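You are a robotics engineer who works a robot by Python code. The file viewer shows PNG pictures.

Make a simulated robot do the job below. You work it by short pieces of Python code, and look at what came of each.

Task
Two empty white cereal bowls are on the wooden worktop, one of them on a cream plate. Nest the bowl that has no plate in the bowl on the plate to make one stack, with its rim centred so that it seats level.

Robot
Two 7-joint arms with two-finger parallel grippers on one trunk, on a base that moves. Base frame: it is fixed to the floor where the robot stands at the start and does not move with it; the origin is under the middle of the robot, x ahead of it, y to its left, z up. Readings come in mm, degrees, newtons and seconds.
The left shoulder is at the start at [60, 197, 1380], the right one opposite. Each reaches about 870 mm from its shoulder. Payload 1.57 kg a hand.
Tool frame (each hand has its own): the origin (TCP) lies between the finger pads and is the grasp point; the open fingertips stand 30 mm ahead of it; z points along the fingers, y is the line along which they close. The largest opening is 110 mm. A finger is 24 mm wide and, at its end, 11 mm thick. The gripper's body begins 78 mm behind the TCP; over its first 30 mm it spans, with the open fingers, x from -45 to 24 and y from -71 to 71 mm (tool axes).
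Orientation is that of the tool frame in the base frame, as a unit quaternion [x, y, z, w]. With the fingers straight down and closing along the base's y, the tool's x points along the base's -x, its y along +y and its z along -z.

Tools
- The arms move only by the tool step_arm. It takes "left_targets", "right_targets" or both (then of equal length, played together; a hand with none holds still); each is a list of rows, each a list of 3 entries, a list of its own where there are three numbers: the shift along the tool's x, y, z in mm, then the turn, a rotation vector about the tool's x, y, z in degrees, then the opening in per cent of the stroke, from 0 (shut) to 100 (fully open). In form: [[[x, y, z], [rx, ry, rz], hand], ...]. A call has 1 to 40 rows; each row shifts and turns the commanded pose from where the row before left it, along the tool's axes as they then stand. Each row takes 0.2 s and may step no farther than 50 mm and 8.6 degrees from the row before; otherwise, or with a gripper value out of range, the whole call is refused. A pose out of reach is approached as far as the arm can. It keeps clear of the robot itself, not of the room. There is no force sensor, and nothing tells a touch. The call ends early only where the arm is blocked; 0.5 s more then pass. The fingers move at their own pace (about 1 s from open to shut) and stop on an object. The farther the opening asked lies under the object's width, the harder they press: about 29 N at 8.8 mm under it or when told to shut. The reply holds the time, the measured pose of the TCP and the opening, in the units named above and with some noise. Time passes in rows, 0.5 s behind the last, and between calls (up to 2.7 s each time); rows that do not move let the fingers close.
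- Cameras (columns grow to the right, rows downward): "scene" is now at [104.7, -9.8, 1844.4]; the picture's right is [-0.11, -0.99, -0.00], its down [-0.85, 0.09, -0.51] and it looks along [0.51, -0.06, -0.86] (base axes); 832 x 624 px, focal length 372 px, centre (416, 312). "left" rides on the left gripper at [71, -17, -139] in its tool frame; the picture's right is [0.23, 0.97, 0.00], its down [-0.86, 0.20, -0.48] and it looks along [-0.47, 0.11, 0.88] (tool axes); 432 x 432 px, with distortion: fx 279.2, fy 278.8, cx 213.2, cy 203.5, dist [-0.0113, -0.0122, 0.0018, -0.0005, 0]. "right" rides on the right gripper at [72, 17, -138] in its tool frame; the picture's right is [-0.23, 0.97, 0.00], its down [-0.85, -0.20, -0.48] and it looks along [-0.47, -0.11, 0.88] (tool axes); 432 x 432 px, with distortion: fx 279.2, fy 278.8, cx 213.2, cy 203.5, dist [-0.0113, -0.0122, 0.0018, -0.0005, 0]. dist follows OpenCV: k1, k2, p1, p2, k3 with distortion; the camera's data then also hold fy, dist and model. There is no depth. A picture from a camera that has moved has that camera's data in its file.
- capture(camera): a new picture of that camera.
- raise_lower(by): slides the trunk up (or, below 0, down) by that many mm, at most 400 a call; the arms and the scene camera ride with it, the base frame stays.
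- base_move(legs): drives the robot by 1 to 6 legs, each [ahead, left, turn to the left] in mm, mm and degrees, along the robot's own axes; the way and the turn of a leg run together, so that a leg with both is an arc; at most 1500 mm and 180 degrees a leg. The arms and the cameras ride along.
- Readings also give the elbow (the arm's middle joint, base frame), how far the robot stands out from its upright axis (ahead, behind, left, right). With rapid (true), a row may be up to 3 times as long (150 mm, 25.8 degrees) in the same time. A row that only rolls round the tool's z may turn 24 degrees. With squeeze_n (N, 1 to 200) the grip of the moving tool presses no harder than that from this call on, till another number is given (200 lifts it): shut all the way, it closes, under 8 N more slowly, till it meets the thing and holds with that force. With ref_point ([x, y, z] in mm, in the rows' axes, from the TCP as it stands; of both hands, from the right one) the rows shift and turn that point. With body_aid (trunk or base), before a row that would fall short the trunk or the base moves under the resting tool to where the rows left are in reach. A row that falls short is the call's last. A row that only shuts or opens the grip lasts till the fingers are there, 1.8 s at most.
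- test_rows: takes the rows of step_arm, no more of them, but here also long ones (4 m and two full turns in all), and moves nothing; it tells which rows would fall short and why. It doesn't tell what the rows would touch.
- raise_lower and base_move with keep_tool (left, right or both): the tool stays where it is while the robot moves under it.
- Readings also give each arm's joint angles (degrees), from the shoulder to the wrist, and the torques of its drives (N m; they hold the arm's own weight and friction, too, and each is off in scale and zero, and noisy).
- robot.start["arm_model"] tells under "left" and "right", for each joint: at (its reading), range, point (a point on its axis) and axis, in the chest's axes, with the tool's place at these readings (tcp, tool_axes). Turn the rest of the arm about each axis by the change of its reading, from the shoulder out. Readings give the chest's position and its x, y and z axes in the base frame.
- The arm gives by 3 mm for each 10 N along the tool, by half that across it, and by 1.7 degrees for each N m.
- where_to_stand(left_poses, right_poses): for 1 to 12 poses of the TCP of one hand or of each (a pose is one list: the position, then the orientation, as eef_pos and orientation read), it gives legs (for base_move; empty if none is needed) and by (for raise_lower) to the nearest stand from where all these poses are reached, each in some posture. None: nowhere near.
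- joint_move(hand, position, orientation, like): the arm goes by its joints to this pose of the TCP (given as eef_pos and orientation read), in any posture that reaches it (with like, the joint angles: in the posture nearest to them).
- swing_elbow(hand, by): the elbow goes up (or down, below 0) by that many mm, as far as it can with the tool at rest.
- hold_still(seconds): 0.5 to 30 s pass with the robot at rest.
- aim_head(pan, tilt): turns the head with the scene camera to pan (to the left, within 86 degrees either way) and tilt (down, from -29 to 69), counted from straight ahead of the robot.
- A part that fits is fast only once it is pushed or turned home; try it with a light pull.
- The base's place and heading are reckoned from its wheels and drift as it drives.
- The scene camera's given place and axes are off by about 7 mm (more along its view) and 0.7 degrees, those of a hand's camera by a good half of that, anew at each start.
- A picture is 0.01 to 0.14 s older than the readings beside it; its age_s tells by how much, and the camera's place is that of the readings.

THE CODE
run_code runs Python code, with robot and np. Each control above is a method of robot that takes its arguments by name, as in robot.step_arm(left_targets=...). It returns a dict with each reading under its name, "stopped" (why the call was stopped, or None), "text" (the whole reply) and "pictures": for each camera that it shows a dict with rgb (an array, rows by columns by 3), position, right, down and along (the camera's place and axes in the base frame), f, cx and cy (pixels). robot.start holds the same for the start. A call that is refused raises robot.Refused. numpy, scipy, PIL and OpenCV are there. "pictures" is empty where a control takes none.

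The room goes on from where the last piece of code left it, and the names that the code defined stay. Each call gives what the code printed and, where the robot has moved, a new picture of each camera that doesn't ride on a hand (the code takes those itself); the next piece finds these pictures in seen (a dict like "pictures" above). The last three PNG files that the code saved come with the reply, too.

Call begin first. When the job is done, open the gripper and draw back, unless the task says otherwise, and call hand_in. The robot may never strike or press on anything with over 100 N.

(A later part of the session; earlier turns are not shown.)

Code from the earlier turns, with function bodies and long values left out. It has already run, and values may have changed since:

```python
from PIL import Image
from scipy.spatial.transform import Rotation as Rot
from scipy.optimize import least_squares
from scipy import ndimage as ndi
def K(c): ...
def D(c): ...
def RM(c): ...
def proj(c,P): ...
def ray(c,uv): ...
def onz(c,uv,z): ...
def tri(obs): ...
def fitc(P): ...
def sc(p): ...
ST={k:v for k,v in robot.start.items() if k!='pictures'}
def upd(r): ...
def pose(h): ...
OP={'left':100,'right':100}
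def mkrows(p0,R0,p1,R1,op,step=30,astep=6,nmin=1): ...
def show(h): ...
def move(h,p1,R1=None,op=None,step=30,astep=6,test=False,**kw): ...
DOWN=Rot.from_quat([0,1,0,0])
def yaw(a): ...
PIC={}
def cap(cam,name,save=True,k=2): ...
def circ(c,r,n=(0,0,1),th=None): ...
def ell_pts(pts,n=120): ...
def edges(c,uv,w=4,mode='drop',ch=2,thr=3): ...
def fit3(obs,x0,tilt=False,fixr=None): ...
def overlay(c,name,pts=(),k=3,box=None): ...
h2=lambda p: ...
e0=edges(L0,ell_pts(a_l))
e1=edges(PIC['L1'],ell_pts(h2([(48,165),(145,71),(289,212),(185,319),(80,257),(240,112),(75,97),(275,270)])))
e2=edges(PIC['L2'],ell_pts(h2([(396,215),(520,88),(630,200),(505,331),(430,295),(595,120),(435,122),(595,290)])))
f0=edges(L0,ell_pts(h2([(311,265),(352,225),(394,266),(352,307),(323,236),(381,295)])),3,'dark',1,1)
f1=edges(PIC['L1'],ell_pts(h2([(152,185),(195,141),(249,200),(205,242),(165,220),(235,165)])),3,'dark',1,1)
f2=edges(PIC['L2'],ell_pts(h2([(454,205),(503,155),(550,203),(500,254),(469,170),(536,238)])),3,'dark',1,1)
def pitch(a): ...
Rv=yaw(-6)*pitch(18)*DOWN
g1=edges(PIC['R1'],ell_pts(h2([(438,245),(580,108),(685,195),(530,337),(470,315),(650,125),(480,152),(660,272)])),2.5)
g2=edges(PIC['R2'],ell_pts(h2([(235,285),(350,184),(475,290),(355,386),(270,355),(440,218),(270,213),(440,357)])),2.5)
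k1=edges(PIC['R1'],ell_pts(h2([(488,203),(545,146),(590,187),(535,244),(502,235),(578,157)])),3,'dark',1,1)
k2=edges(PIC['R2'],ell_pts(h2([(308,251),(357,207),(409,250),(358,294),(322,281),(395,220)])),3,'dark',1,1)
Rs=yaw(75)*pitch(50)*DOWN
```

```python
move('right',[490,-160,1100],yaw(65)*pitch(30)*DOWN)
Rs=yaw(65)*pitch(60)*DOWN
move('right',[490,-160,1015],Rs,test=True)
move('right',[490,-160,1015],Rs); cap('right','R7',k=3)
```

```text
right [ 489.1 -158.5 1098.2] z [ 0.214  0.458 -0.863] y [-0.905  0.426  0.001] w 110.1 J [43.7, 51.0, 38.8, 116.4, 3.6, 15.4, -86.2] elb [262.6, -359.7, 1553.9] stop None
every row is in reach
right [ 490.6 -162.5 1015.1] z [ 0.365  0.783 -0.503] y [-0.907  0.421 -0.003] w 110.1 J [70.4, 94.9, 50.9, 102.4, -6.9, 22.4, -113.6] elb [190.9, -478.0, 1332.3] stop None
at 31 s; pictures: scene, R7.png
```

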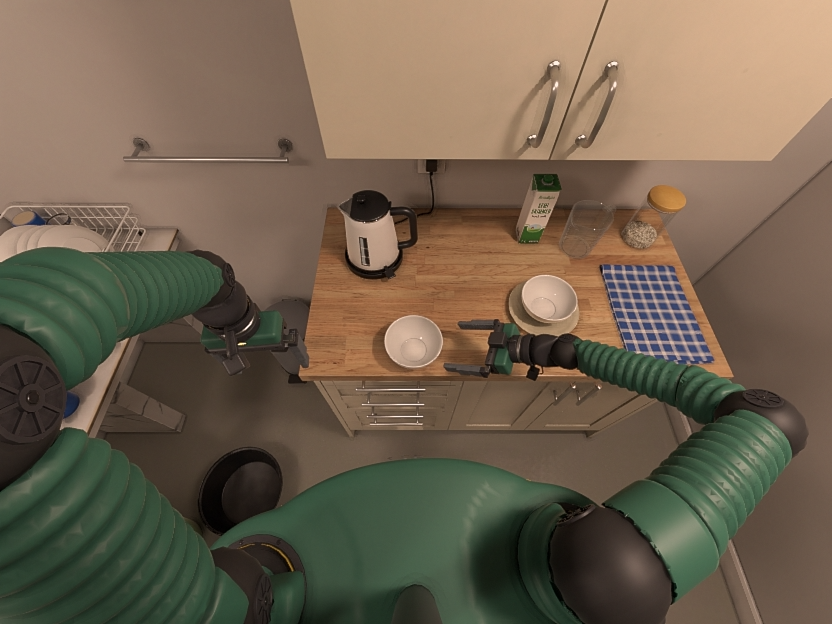

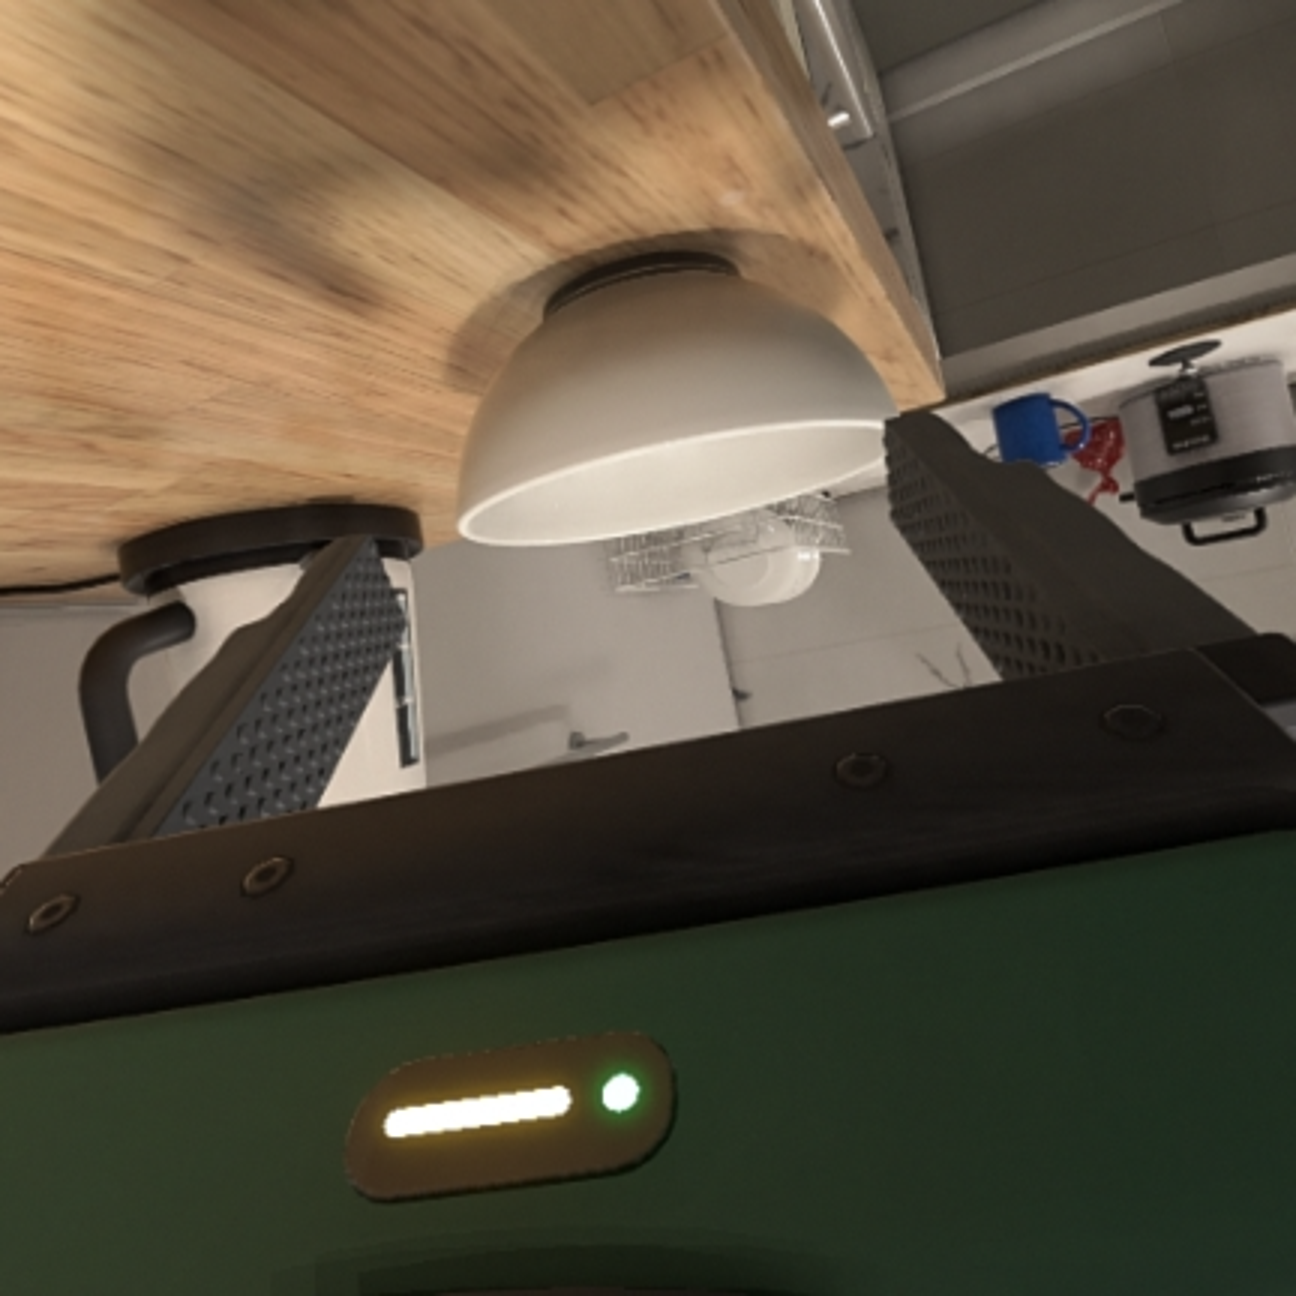

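```python
h3=lambda p:(np.array(p,float)+.5)/3-.5
def notfinger(c,uv,thr=110):
    g=ndi.minimum_filter(c['rgb'][...,0],size=7)
    return uv[g[np.round(uv[:,1]).astype(int),np.round(uv[:,0]).astype(int)]>thr]
E={}
E['rimA']=[('R5',edges(PIC['R5'],ell_pts(h2([(283,315),(428,168),(575,305),(432,448),(325,410),(535,210),(325,212),(533,408)])),2.5)),
 ('R6',notfinger(PIC['R6'],edges(PIC['R6'],ell_pts(h2([(288,290),(450,133),(610,275),(450,446),(335,400),(565,180),(335,180),(565,398)])),2.5),70))]
E['floA']=[('R5',edges(PIC['R5'],ell_pts(h2([(371,289),(428,233),(487,288),(430,345),(388,329),(470,249)])),3,'dark',1,1)),
 ('R6',edges(PIC['R6'],ell_pts(h2([(383,274),(446,212),(509,273),(446,336),(402,318),(490,230)])),3,'dark',1,1))]
E['floB']=[('R1',k1),('R2',k2),('R3',edges(PIC['R3'],ell_pts(h2([(443,345),(499,291),(555,340),(498,395),(460,381),(539,305)])),3,'dark',1,1)),
 ('R4',edges(PIC['R4'],ell_pts(h2([(323,352),(380,301),(437,354),(381,405),(340,389),(420,317)])),3,'dark',1,1))]
E['rimB']=[('R1',notfinger(PIC['R1'],g1[g1[:,1]>95])),('R2',g2[g2[:,1]>130]),
 ('R4',notfinger(PIC['R4'],edges(PIC['R4'],ell_pts(h2([(234,358),(365,255),(514,395),(390,507),(270,465),(470,293),(285,281),(480,470)])),2.5))),
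 ('R3',notfinger(PIC['R3'],edges(PIC['R3'],ell_pts(h2([(371,385),(510,246),(640,415),(455,492),(395,455),(600,273),(420,280),(605,466)])),2.5)))]
E['rimB'][3]=('R3',E['rimB'][3][1][E['rimB'][3][1][:,1]>180])
r7=edges(PIC['R7'],ell_pts(h3([(457,528),(520,546),(640,535),(760,507),(885,459),(880,420),(780,421),(660,441),(540,477),(480,505)])),2,'drop',2)
E['rimA'].append(('R7',r7[(r7[:,0]<285)&(r7[:,1]>178-(r7[:,0]-152)*0.27)]))
def corr(c,x):
    p,R=c['tcp']; c2=dict(c); dR=R*Rot.from_rotvec(np.radians(x[3:6]))*R.inv()
    c2['position']=np.array(c['position'])+R.apply(x[:3])
    for k in('right','down','along'): c2[k]=dR.apply(c[k])
    return c2
def cres(c,uv,C,r,n=np.array([0,0,1.])):
    # pixel distance to the projected circle
    Q=proj(c,circ(C,r,n,np.linspace(0,2*np.pi,181)))
    a=Q[:-1];b=Q[1:]-a
    t=np.clip(((uv[:,None]-a)*b).sum(2)/(b*b).sum(1),0,1);dv=uv[:,None]-a-t[...,None]*b
    d=np.linalg.norm(dv,axis=2);i=d.argmin(1);j=np.arange(len(uv))
    return d[j,i]*np.sign(b[i,0]*dv[j,i,1]-b[i,1]*dv[j,i,0])
names=['R1','R2','R3','R4','R5','R6','R7']
def res(x):
    cal=x[:6];A=x[6:9];B=x[9:12];r,rf,dz=x[12:15];o=[]
    cs={n:corr(PIC[n],cal+x[15+6*i:21+6*i]) for i,n in enumerate(names)}
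    for key,C,rr in(('rimA',A,r),('floA',A-[0,0,dz],rf),('rimB',B,r),('floB',B-[0,0,dz],rf)):
        for n,uv in E[key]: o.append(cres(cs[n],uv[::2],C,rr)/1.0)
    o.append(cal[:3]/3);o.append(cal[3:]/.4)
    o.append((x[15:].reshape(-1,6)/[.4,.4,.4,.08,.08,.08]).ravel())
    return np.concatenate(o)
s=least_squares(res,np.r_[np.zeros(6),539,-42,970,630,-430,979,75,34,57,np.zeros(42)],loss='soft_l1',f_scale=1,max_nfev=25)
print(np.round(s.x[:15],2),np.median(abs(s.fun)));print(np.round(s.x[15:].reshape(-1,6),2))
CAL=s.x[:6];A=s.x[6:9];B=s.x[9:12];RR,RF,DZ=s.x[12:15]
c7=corr(PIC['R7'],CAL+s.x[-6:])
sil=h3([(457,520),(459,490),(464,460),(474,425),(490,388),(510,356),(530,333),(543,320),(898,412),(880,380),(858,352),(830,322),(800,302),(770,286),(742,276),(547,305),(738,268)])
d=ray(c7,sil);p=c7['position']
for dd in d:
    t=((A[:2]-p[:2])@dd[:2])/(dd[:2]@dd[:2]);P=p+t*dd;print(round(np.linalg.norm(P[:2]-A[:2]),1),round(P[2],1))
print(onz(c7,h3([(650,252)]),900))
ims=[overlay(PIC[n],None,[uv for k in E for m,uv in E[k] if m==n],2)[60:560,180:720] for n in ('R1','R3','R4','R5','R6','R7')]
Image.fromarray(np.vstack([np.hstack(ims[:3]),np.hstack(ims[3:])])).save('o.png')
```

```text
[-2.5200e+00  1.0800e+00 -1.5800e+00 -3.6000e-01  9.0000e-02 -1.8000e-01
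  5.3460e+02 -4.3850e+01  9.7902e+02  6.3028e+02 -4.2498e+02  9.8588e+02
  7.4430e+01  3.4230e+01  5.7290e+01] 0.14956468029809605
[[ 0.19  0.38 -0.15 -0.27  0.04 -0.02]
 [-0.31  0.12 -0.05 -0.02 -0.13 -0.02]
 [-0.21 -0.29 -0.06  0.07 -0.06  0.03]
 [ 0.05 -0.07  0.33 -0.01  0.07  0.01]
 [-0.   -0.14 -0.29  0.04 -0.01  0.01]
 [ 0.12  0.07  0.2   0.    0.03 -0.  ]
 [ 0.05 -0.01  0.02  0.    0.02 -0.  ]]
75.0 975.1
72.6 965.4
69.3 955.7
64.0 944.3
56.6 932.3
48.0 922.0
39.9 914.8
34.8 910.9
73.1 970.5
69.9 959.0
65.2 948.2
58.8 935.8
50.9 926.2
42.6 917.7
34.4 911.3
32.4 905.9
33.6 908.3
[[524.14403594 -52.46437288 900.        ]]
at 31 s; pictures: o.png
```

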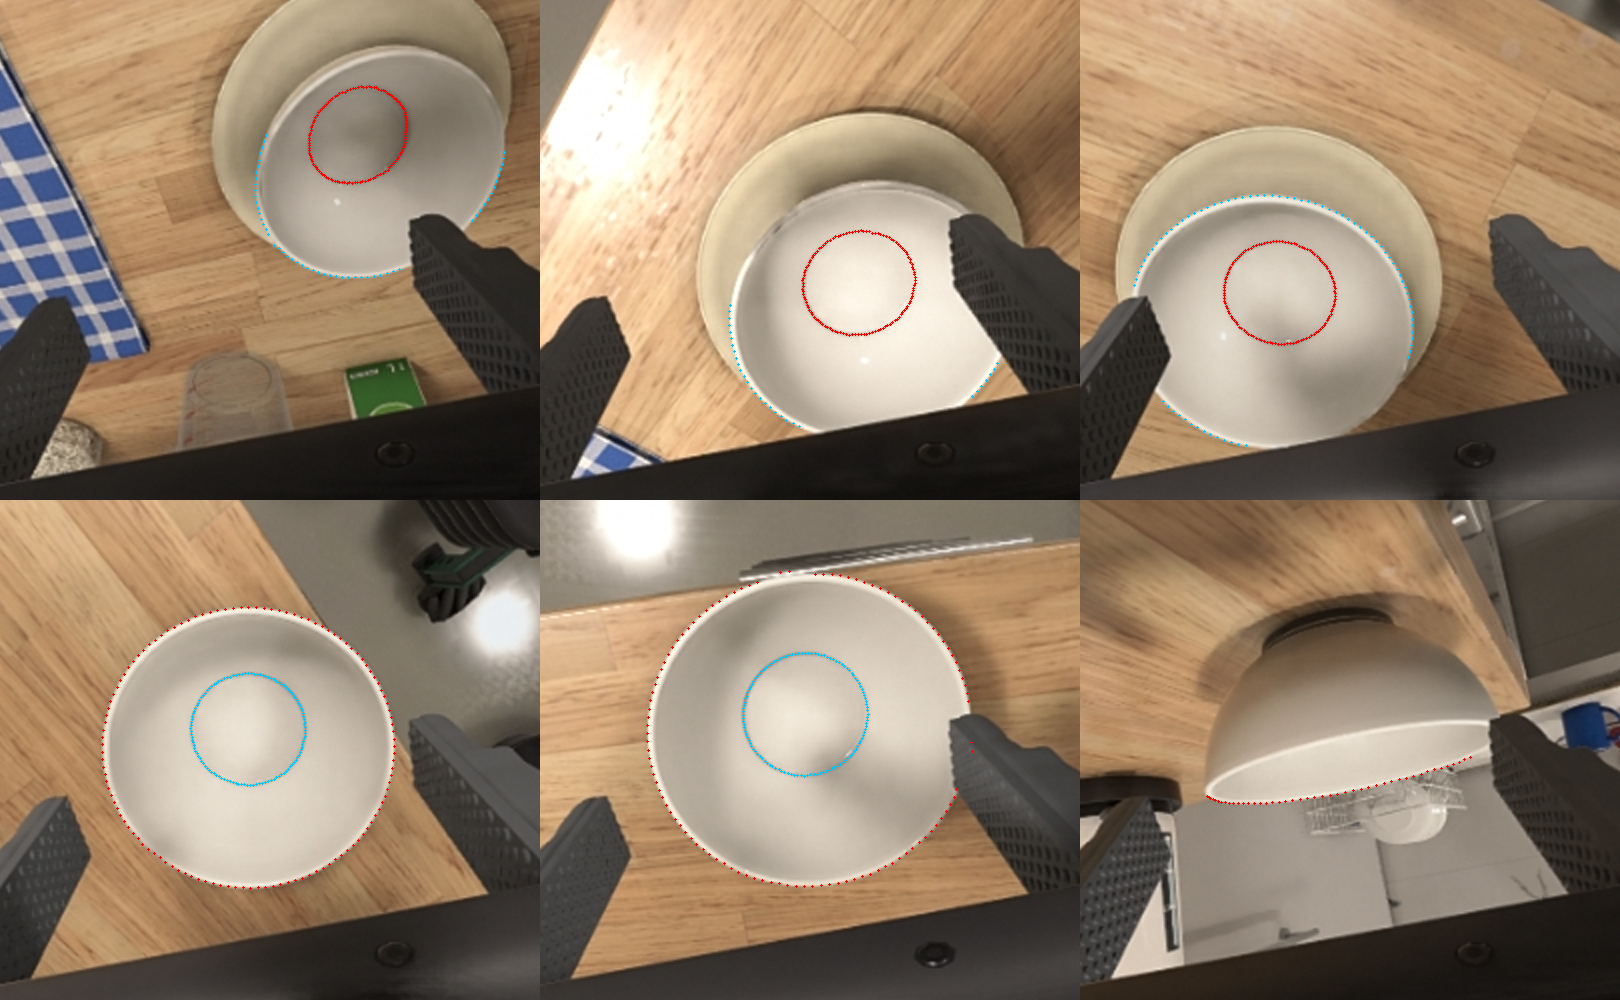

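```python
def toolcam(c):
    p,R=c['tcp'];c2=dict(c);c2['position']=R.inv().apply(np.array(c['position'])-p)
    for k in('right','down','along'): c2[k]=R.inv().apply(c[k])
    return c2
def tips(w,hw=12): return np.array([[sx*hw,sy*w/2,30] for sy in(-1,1) for sx in(1,-1)])
out=[]
for n,cal in (('R2',CAL),('L2',np.zeros(6))):
    c=PIC[n];t0=toolcam(c);t1=toolcam(corr(c,cal));print(n,np.round(t0['position'],2),np.round(proj(t0,tips(110)),1),np.round(proj(t1,tips(110)),1))
    im=overlay(c,None,[proj(t0,tips(110)),proj(t1,tips(110))],10)
    im=(255*(im/255.)**.6).astype(np.uint8)
    if n[0]=='R': out.append(np.hstack([im[1650:2250,950:1550],im[1250:1850,2750:3350]]))
    else: out.append(np.hstack([im[1350:1950,950:1550],im[1700:2300,2700:3300]]))
Image.fromarray(np.vstack(out)).save('o.png')
```

```text
R2 [  72.79   17.12 -137.76] [[127.2 182.4]
 [139.9 213. ]
 [295.3 145.5]
 [298.6 180.3]] [[122.9 179.2]
 [135.7 210. ]
 [290.5 142.3]
 [294.  177.1]]
L2 [  69.62  -17.   -138.34] [[132.  140.3]
 [128.5 175.5]
 [300.7 178.3]
 [287.9 209.2]] [[132.  140.3]
 [128.5 175.5]
 [300.7 178.3]
 [287.9 209.2]]
at 31 s; pictures: o.png
```

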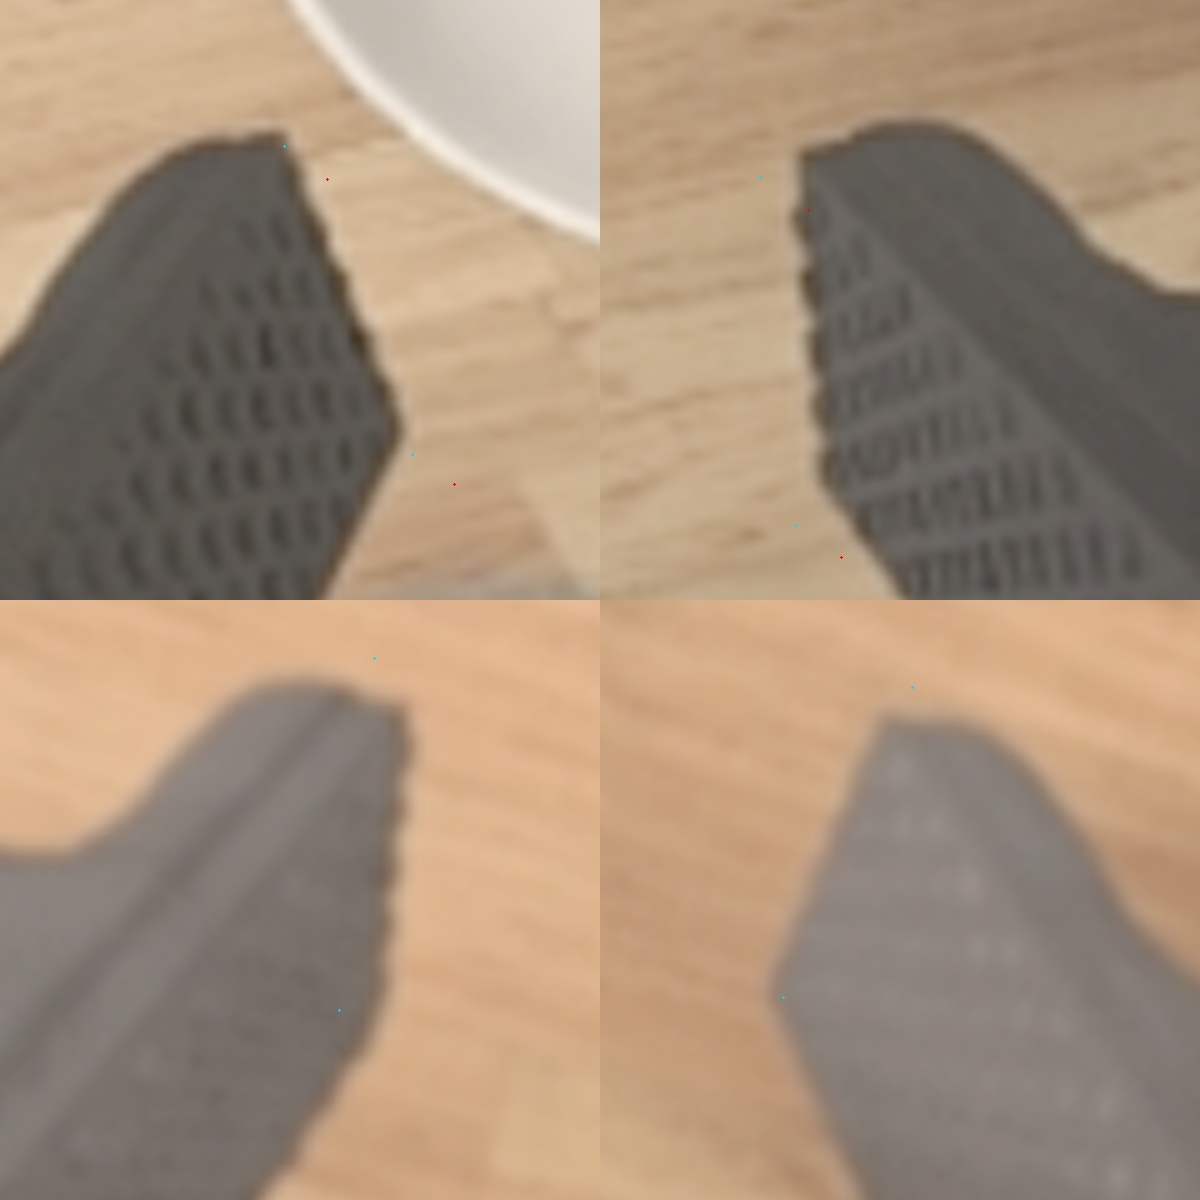

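```python
tipR=np.array([(122.85,177.85),(134.85,207.75),(294.25,139.85),(296.55,172.75)])
tipL=np.array([(135.35,144.95),(132.85,176.5),(297.55,181.05),(286.65,209.05)])
def meanT(ns):
    ts=[toolcam(PIC[n]) for n in ns];t=dict(ts[0])
    for k in('position','right','down','along'): t[k]=np.mean([u[k] for u in ts],0)
    t['tcp']=(np.zeros(3),Rot.identity());return t
TR=meanT(names);print(TR['position'],[np.round(toolcam(PIC[n])['position'],1) for n in names])
TL=meanT(['L1','L2'])
def res2(x):
    return np.r_[res(x[:-1]),((proj(corr(TR,x[:6]),tips(110.3,x[-1]))-tipR)/.3).ravel()]
s2=least_squares(res2,np.r_[s.x,11.5],loss='soft_l1',f_scale=1,max_nfev=25)
print(np.round(s2.x[:15],2),s2.x[-1],np.round(s2.fun[-8:]*.3,2));print(np.round(s2.x[15:-1].reshape(-1,6),2))
CAL=s2.x[:6];A=s2.x[6:9];B=s2.x[9:12];RR,RF,DZ=s2.x[12:15];HW=s2.x[-1]
PIC['L0']['tcp']=(np.array(robot.start['left_eef_pos']),Rot.from_quat(robot.start['left_orientation']))
def resL(x):
    o=[]
    for n,e,f in(('L0',e0,f0),('L1',e1,f1),('L2',e2,f2)):
        c=corr(PIC[n],x[:6]);o+=[cres(c,e[::3],x[6:9],RR),cres(c,f[::3],x[6:9]-[0,0,DZ],RF)]
    o+=[x[:3]/3,x[3:6]/.4,((proj(corr(TL,x[:6]),tips(110.3,HW))-tipL)/.3).ravel()]
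    return np.concatenate(o)
sl=least_squares(resL,np.r_[np.zeros(6),A],loss='soft_l1');print(np.round(sl.x,2),np.round(sl.fun[-8:]*.3,2));CALL=sl.x[:6]
```

```text
[  71.77767049   16.98569781 -138.07769684] [array([  71.1,   17.1, -137.4]), array([  72.8,   17.1, -137.8]), array([  73. ,   16.8, -137.4]), array([  70.4,   17.9, -139.1]), array([  71.8,   16.6, -137.3]), array([  72.4,   16.3, -138.6]), array([  70.8,   17.1, -139. ])]
[-4.4600e+00 -3.0000e-02  8.7000e-01 -4.4000e-01  2.3000e-01 -8.0000e-02
  5.3513e+02 -4.4380e+01  9.7923e+02  6.2995e+02 -4.2544e+02  9.8645e+02
  7.3570e+01  3.3870e+01  5.6990e+01] 11.15627537983233 [-0.09  0.12  0.1  -0.52 -0.69 -0.    0.27  0.31]
[[ 0.29  0.61 -0.05 -0.36  0.1  -0.04]
 [-0.3   0.   -0.02  0.01 -0.11 -0.01]
 [-0.31 -0.08 -0.1   0.02 -0.11  0.01]
 [ 0.19 -0.03  0.19 -0.01  0.08  0.01]
 [ 0.16 -0.15 -0.25  0.04  0.02  0.01]
 [ 0.04  0.23  0.18 -0.01  0.01 -0.01]
 [ 0.04  0.    0.02  0.    0.01 -0.  ]]
[ 3.5300e+00 -5.6000e-01 -5.8000e+00  1.9000e-01 -8.0000e-02  2.0000e-02
  5.3571e+02 -4.3670e+01  9.7814e+02] [ 0.23  0.12 -0.53 -0.15  0.31  0.19 -0.18 -0.18]
at 31 s; pictures: none, as the robot has not moved
```

```python
YG=-35;SL=13
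u=yaw(YG).apply([0,-1,0])
RG=yaw(YG)*Rot.from_euler('x',SL,degrees=True)*DOWN
zt=RG.apply([0,0,1]);print(u,zt)
Pr=A+71.3*u+[0,0,1]
def gp(d): return Pr+(d-30)*zt
move('right',[490,-160,1100],yaw(50)*pitch(25)*DOWN)
move('right',gp(-70),RG,op=36)
move('right',gp(-15),RG,step=15)
c=corr(cap('right','G0',save=False),CAL)
overlay(c,'o',[proj(c,circ(A,RR)),proj(c,circ(A-[0,0,DZ],RF))],3)
```

```text
[-0.57357644 -0.81915204  0.        ] [ 0.12902662  0.18426912 -0.97437006]
right [ 489.5 -159.9 1101.3] z [ 0.275  0.325 -0.905] y [-0.767  0.642 -0.003] w 110.1 J [32.8, 43.5, 30.2, 121.0, 14.0, 7.4, -75.9] elb [266.1, -311.2, 1585.1] stop None
right [ 481.6 -121.2 1077.3] z [ 0.121  0.178 -0.976] y [0.564 0.797 0.216] w 39.5 J [-13.0, 42.6, -9.7, 114.5, 48.5, 21.7, -3.7] elb [291.1, -146.5, 1585.1] stop None
right [ 489.2 -109.3 1023.1] z [ 0.126  0.187 -0.974] y [0.561 0.796 0.226] w 39.5 J [-8.7, 51.6, -3.0, 110.1, 52.2, 15.3, -8.0] elb [320.5, -158.4, 1546.0] stop None
at 38 s; pictures: scene, o.png
```

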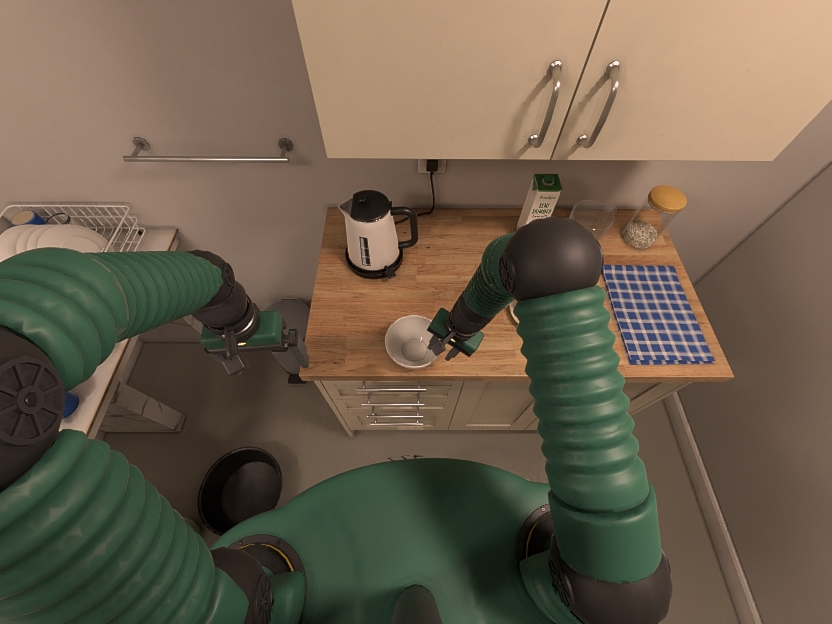

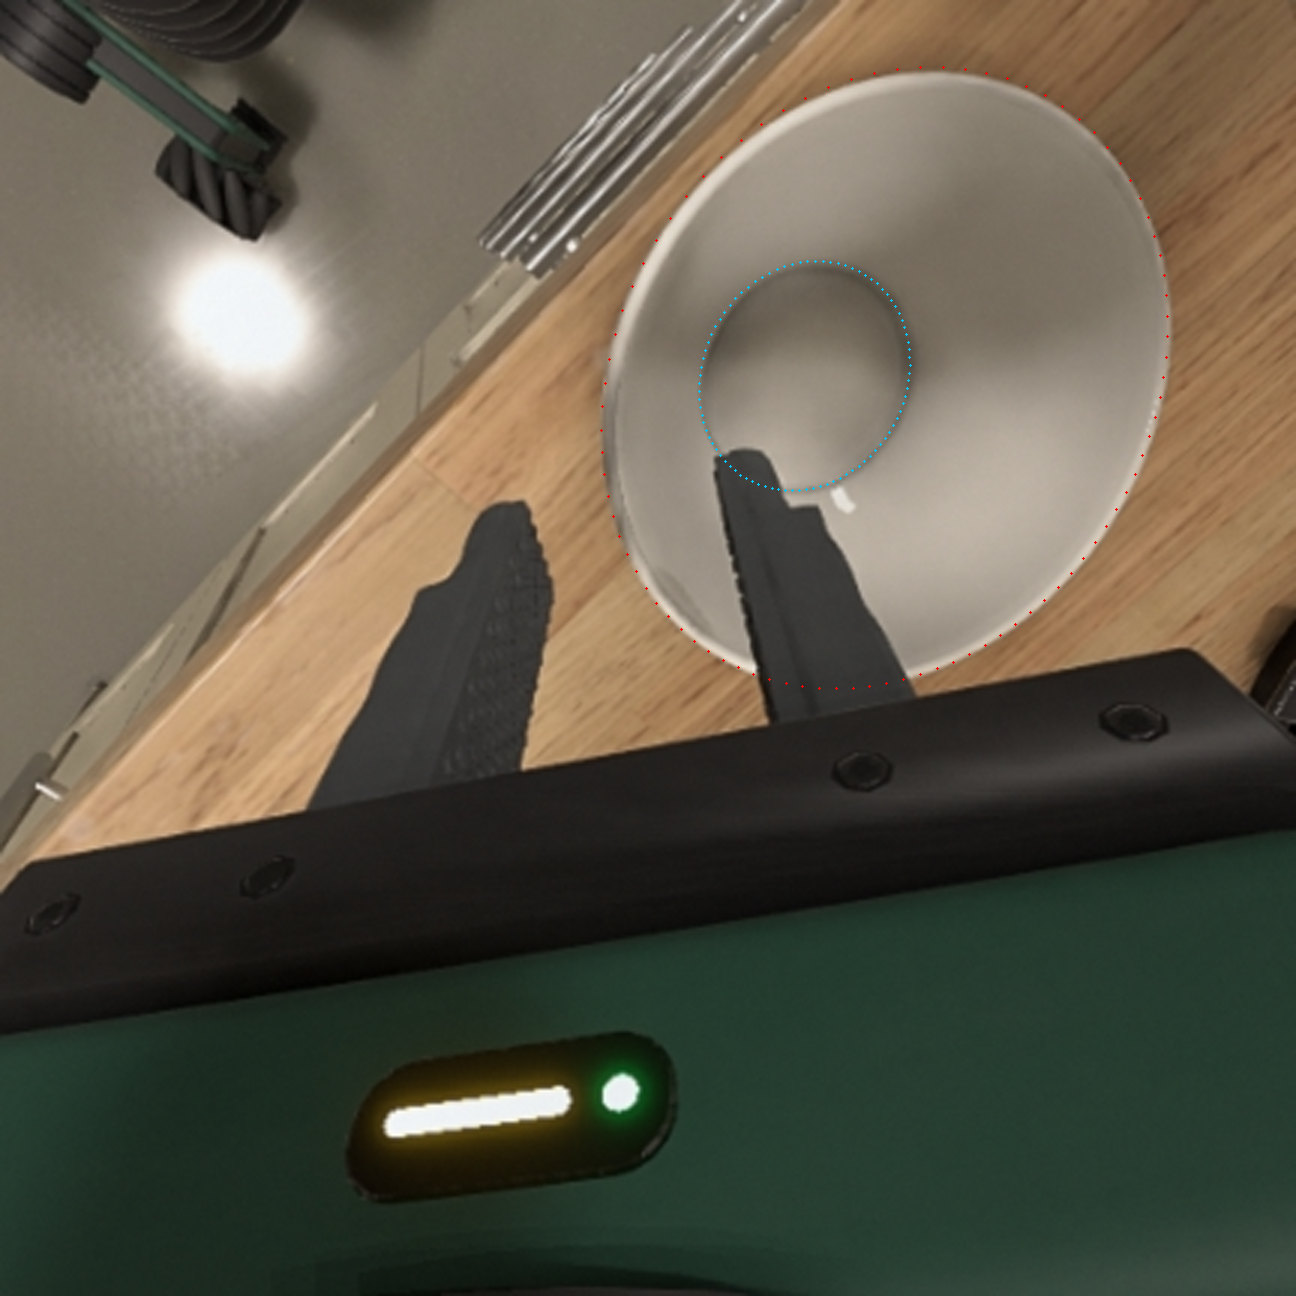

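```python
TRc=corr(TR,CAL)
def inhand(c,C0,n0,w=4,name='o',it=2,masks=None):
    t=dict(TRc);t['rgb']=c['rgb'];C=np.array(C0,float);n=np.array(n0,float)
    g=ndi.minimum_filter(c['rgb'][...,0],size=7)
    ok=lambda uv:uv[g[np.round(uv[:,1]).astype(int),np.round(uv[:,0]).astype(int)]>75]
    for k in range(it):
        er=ok(edges(t,proj(t,circ(C,RR,n)),w if k==0 else 2.5,'drop',2,2))
        ef=ok(edges(t,proj(t,circ(C-DZ*n,RF,n)),w if k==0 else 2.5,'dark',1,.7))
        def f(x):
            m=Rot.from_rotvec(np.r_[x[3:5],0]).apply(n)
            return np.r_[cres(t,er,x[:3],RR,m),cres(t,ef,x[:3]-DZ*m,RF,m)]
        q=least_squares(f,np.r_[C,0,0],loss='cauchy',f_scale=.5);C=q.x[:3];n=Rot.from_rotvec(np.r_[q.x[3:5],0]).apply(n)
    overlay(t,name,[proj(t,circ(C,RR,n)),proj(t,circ(C-DZ*n,RF,n)),er,ef],3)
    p,R=c['tcp'];print('tool C',np.round(C,1),'n',np.round(n,3),'| base C',np.round(p+R.apply(C),1),'n',np.round(R.apply(n),3),'res',np.round(np.median(abs(q.fun)),2),len(er),len(ef))
    return C,n
def totool(P,n=(0,0,1)):
    p,R=pose('right');return R.inv().apply(np.array(P)-p),R.inv().apply(n)
inhand(PIC['G0'],*totool(A))
move('right',gp(15),RG,step=8)
Ct,nt=inhand(cap('right','G1',save=False),*totool(A))
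# rim point at the fingers, in tool frame
Q=circ(Ct,RR,nt,np.linspace(0,2*np.pi,720));print('outer rim nearest TCP',np.round(Q[np.linalg.norm(Q-[0,0,15],axis=1).argmin()],1))
move('left',[430,130,1020],yaw(-60)*pitch(55)*DOWN,test=True)
```

```text
tool C [-1.7 67.  62.2] n [ 0.002  0.21  -0.978] | base C [536.1 -45.3 977.6] n [-0.007 -0.015  1.   ] res 0.25 79 63
right [ 491.2 -106.4  995.4] z [ 0.134  0.185 -0.974] y [0.562 0.795 0.228] w 39.5 J [-6.1, 56.4, 0.6, 107.5, 53.2, 11.5, -10.4] elb [335.3, -164.7, 1522.3] stop None
tool C [-1.  69.4 34.6] n [-0.005  0.21  -0.978] | base C [535.7 -45.4 977.5] n [-0.009 -0.017  1.   ] res 0.21 69 66
outer rim nearest TCP [ 0.3 -2.5 19.2]
every row is in reach
at 39 s; pictures: scene, o.png
```

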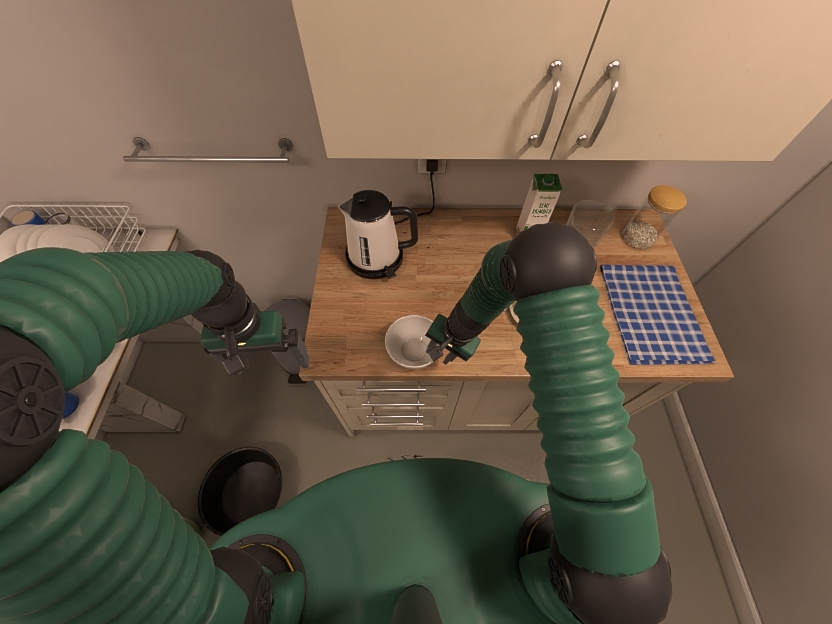

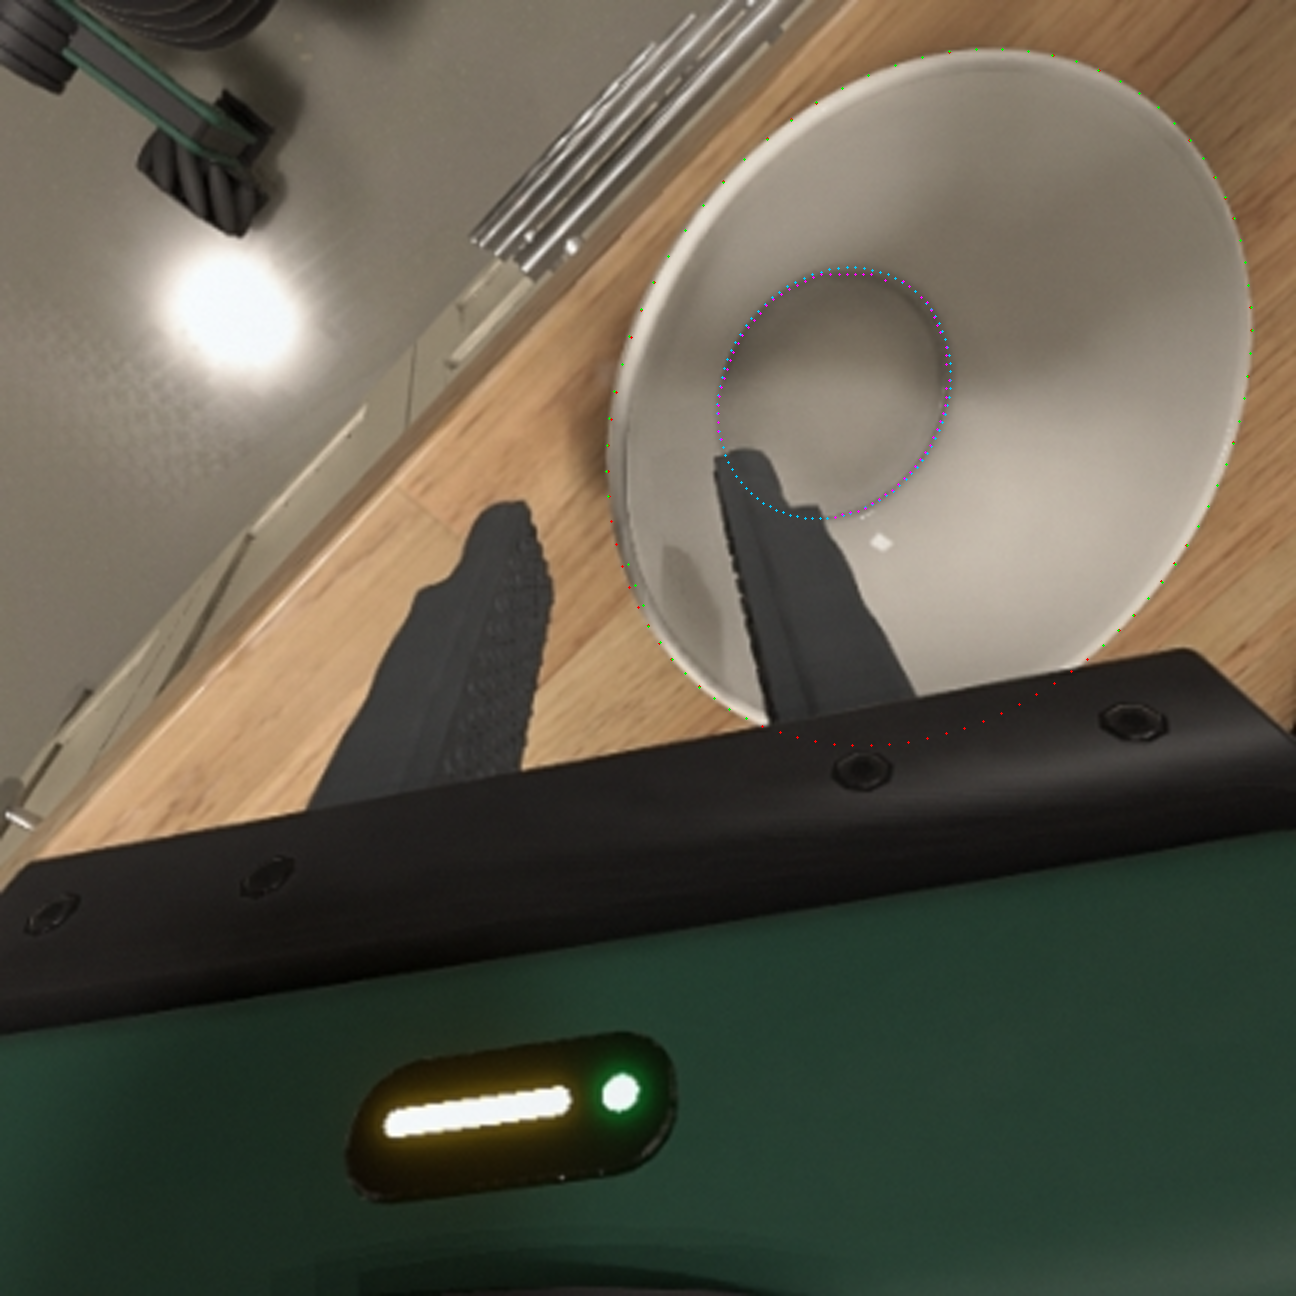

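```python
move('left',[420,170,1120],yaw(-45)*pitch(30)*DOWN)
move('left',[430,70,1015],yaw(-55)*pitch(58)*DOWN)
c=corr(cap('left','S1',save=False),CALL)
def fingerpts(h='right'):
    p,R=pose(h);w=ST[h+'_gripper_width'];return p+R.apply(tips(w,HW))
im=overlay(c,None,[proj(c,circ(A,RR)),proj(c,fingerpts())],4,(40,40,400,300))
Image.fromarray(im[::-1,::-1]).save('o.png')
```

```text
left [ 420.5  170.8 1120.1] z [ 0.356 -0.348 -0.867] y [0.704 0.71  0.004] w 109.9 J [54.3, 40.8, 45.2, 139.6, 11.4, -4.9, -76.8] elb [206.4, 364.2, 1596.0] stop None
left [ 429.3   71.  1012.2] z [ 0.481 -0.698 -0.531] y [ 0.821  0.571 -0.006] w 109.9 J [68.0, 96.7, 44.6, 125.7, -25.1, -13.3, -92.6] elb [197.2, 469.4, 1318.1] stop None
at 43 s; pictures: scene, o.png
```

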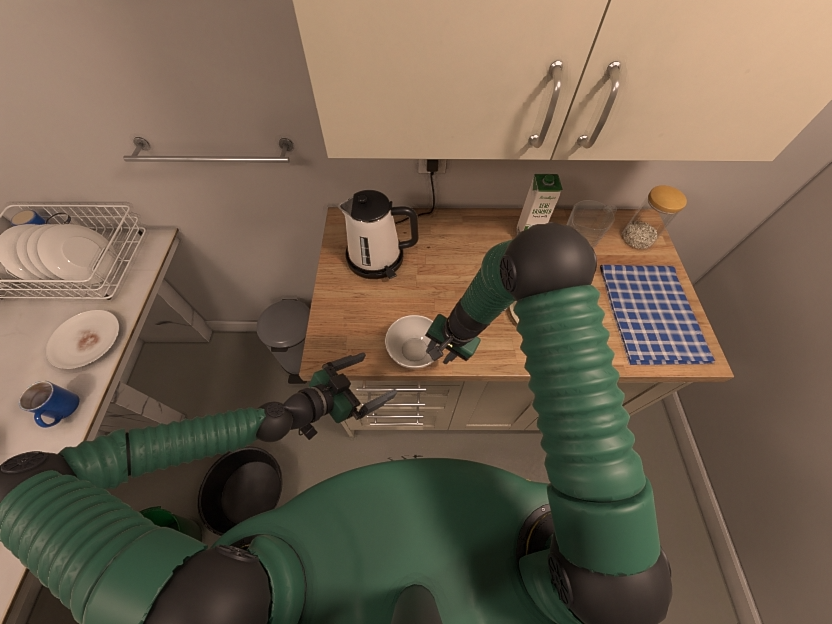

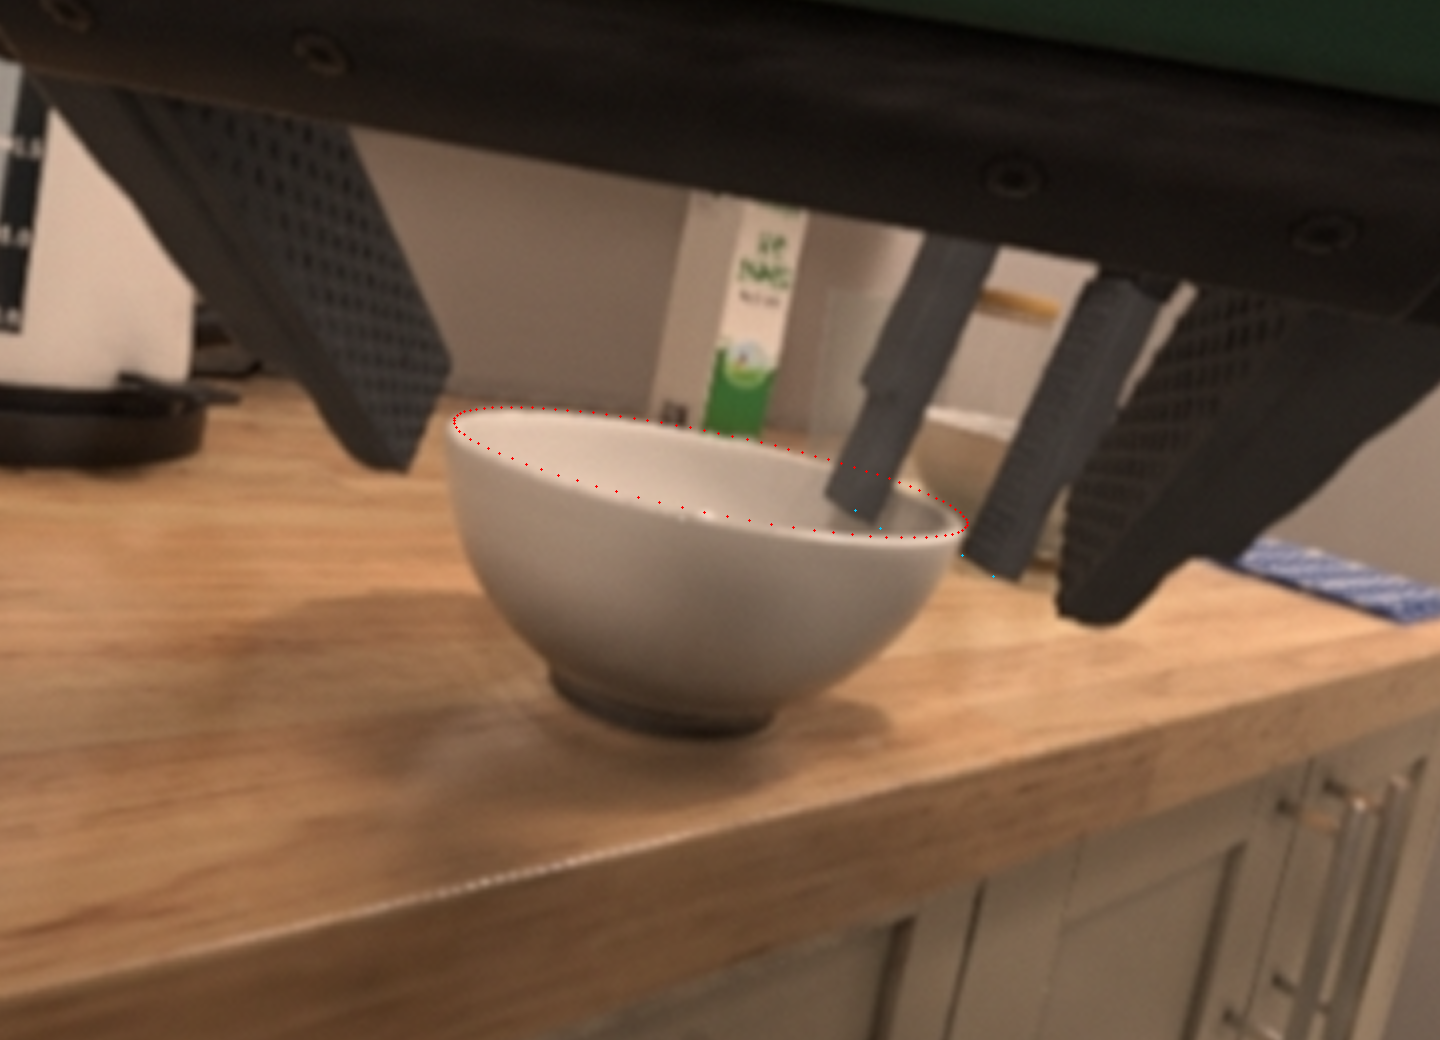

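```python
def rows(h,rs,**kw):
    r=upd(robot.step_arm(**{h+'_targets':rs},**kw));OP[h]=rs[-1][2];show(h);return r
Z=[0,0,0]
rows('right',[[[0,0,3],Z,36],[Z,Z,20],[Z,Z,12]])
Ct,nt=inhand(cap('right','G2',save=False),*totool(A),name=None)
Q=circ(Ct,RR,nt,np.linspace(0,2*np.pi,720));print('outer rim nearest TCP',np.round(Q[np.linalg.norm(Q-[0,0,15],axis=1).argmin()],1))
def side(n,circs=(),box=(40,40,400,300),k=4):
    c=corr(cap('left',n,save=False),CALL)
    im=overlay(c,None,[proj(c,q) for q in circs]+[proj(c,fingerpts())],k,box)
    Image.fromarray(im[::-1,::-1]).save('side.png');return c
rows('right',[[Z,Z,7],[Z,Z,0],[Z,Z,0]])
Ct,nt=inhand(cap('right','G3',save=False),Ct,nt)
side('S2',[circ(A,RR)])
```

```text
right [ 490.9 -104.7  992. ] z [ 0.13   0.184 -0.974] y [0.554 0.802 0.225] w 13.5 J [-6.2, 57.2, 0.5, 106.8, 52.9, 11.7, -10.5] elb [338.1, -166.2, 1517.5] stop None
tool C [-2.2 68.8 29.8] n [-0.007  0.211 -0.977] | base C [534.7 -45.3 978.5] n [-0.005 -0.015  1.   ] res 0.22 56 78
outer rim nearest TCP [-0.2 -3.1 14.3]
right [ 491.8 -104.9  994.2] z [ 0.145  0.196 -0.97 ] y [0.552 0.798 0.244] w 5.3 J [-3.5, 57.1, 3.0, 107.4, 53.3, 10.2, -12.5] elb [340.0, -176.2, 1520.5] stop None
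tool C [-0.5 67.8 32.2] n [-0.005  0.243 -0.97 ] | base C [534.3 -44.8 979.5] n [-0.002  0.001  1.   ] res 0.2 56 85
at 46 s; pictures: scene, o.png, side.png
```

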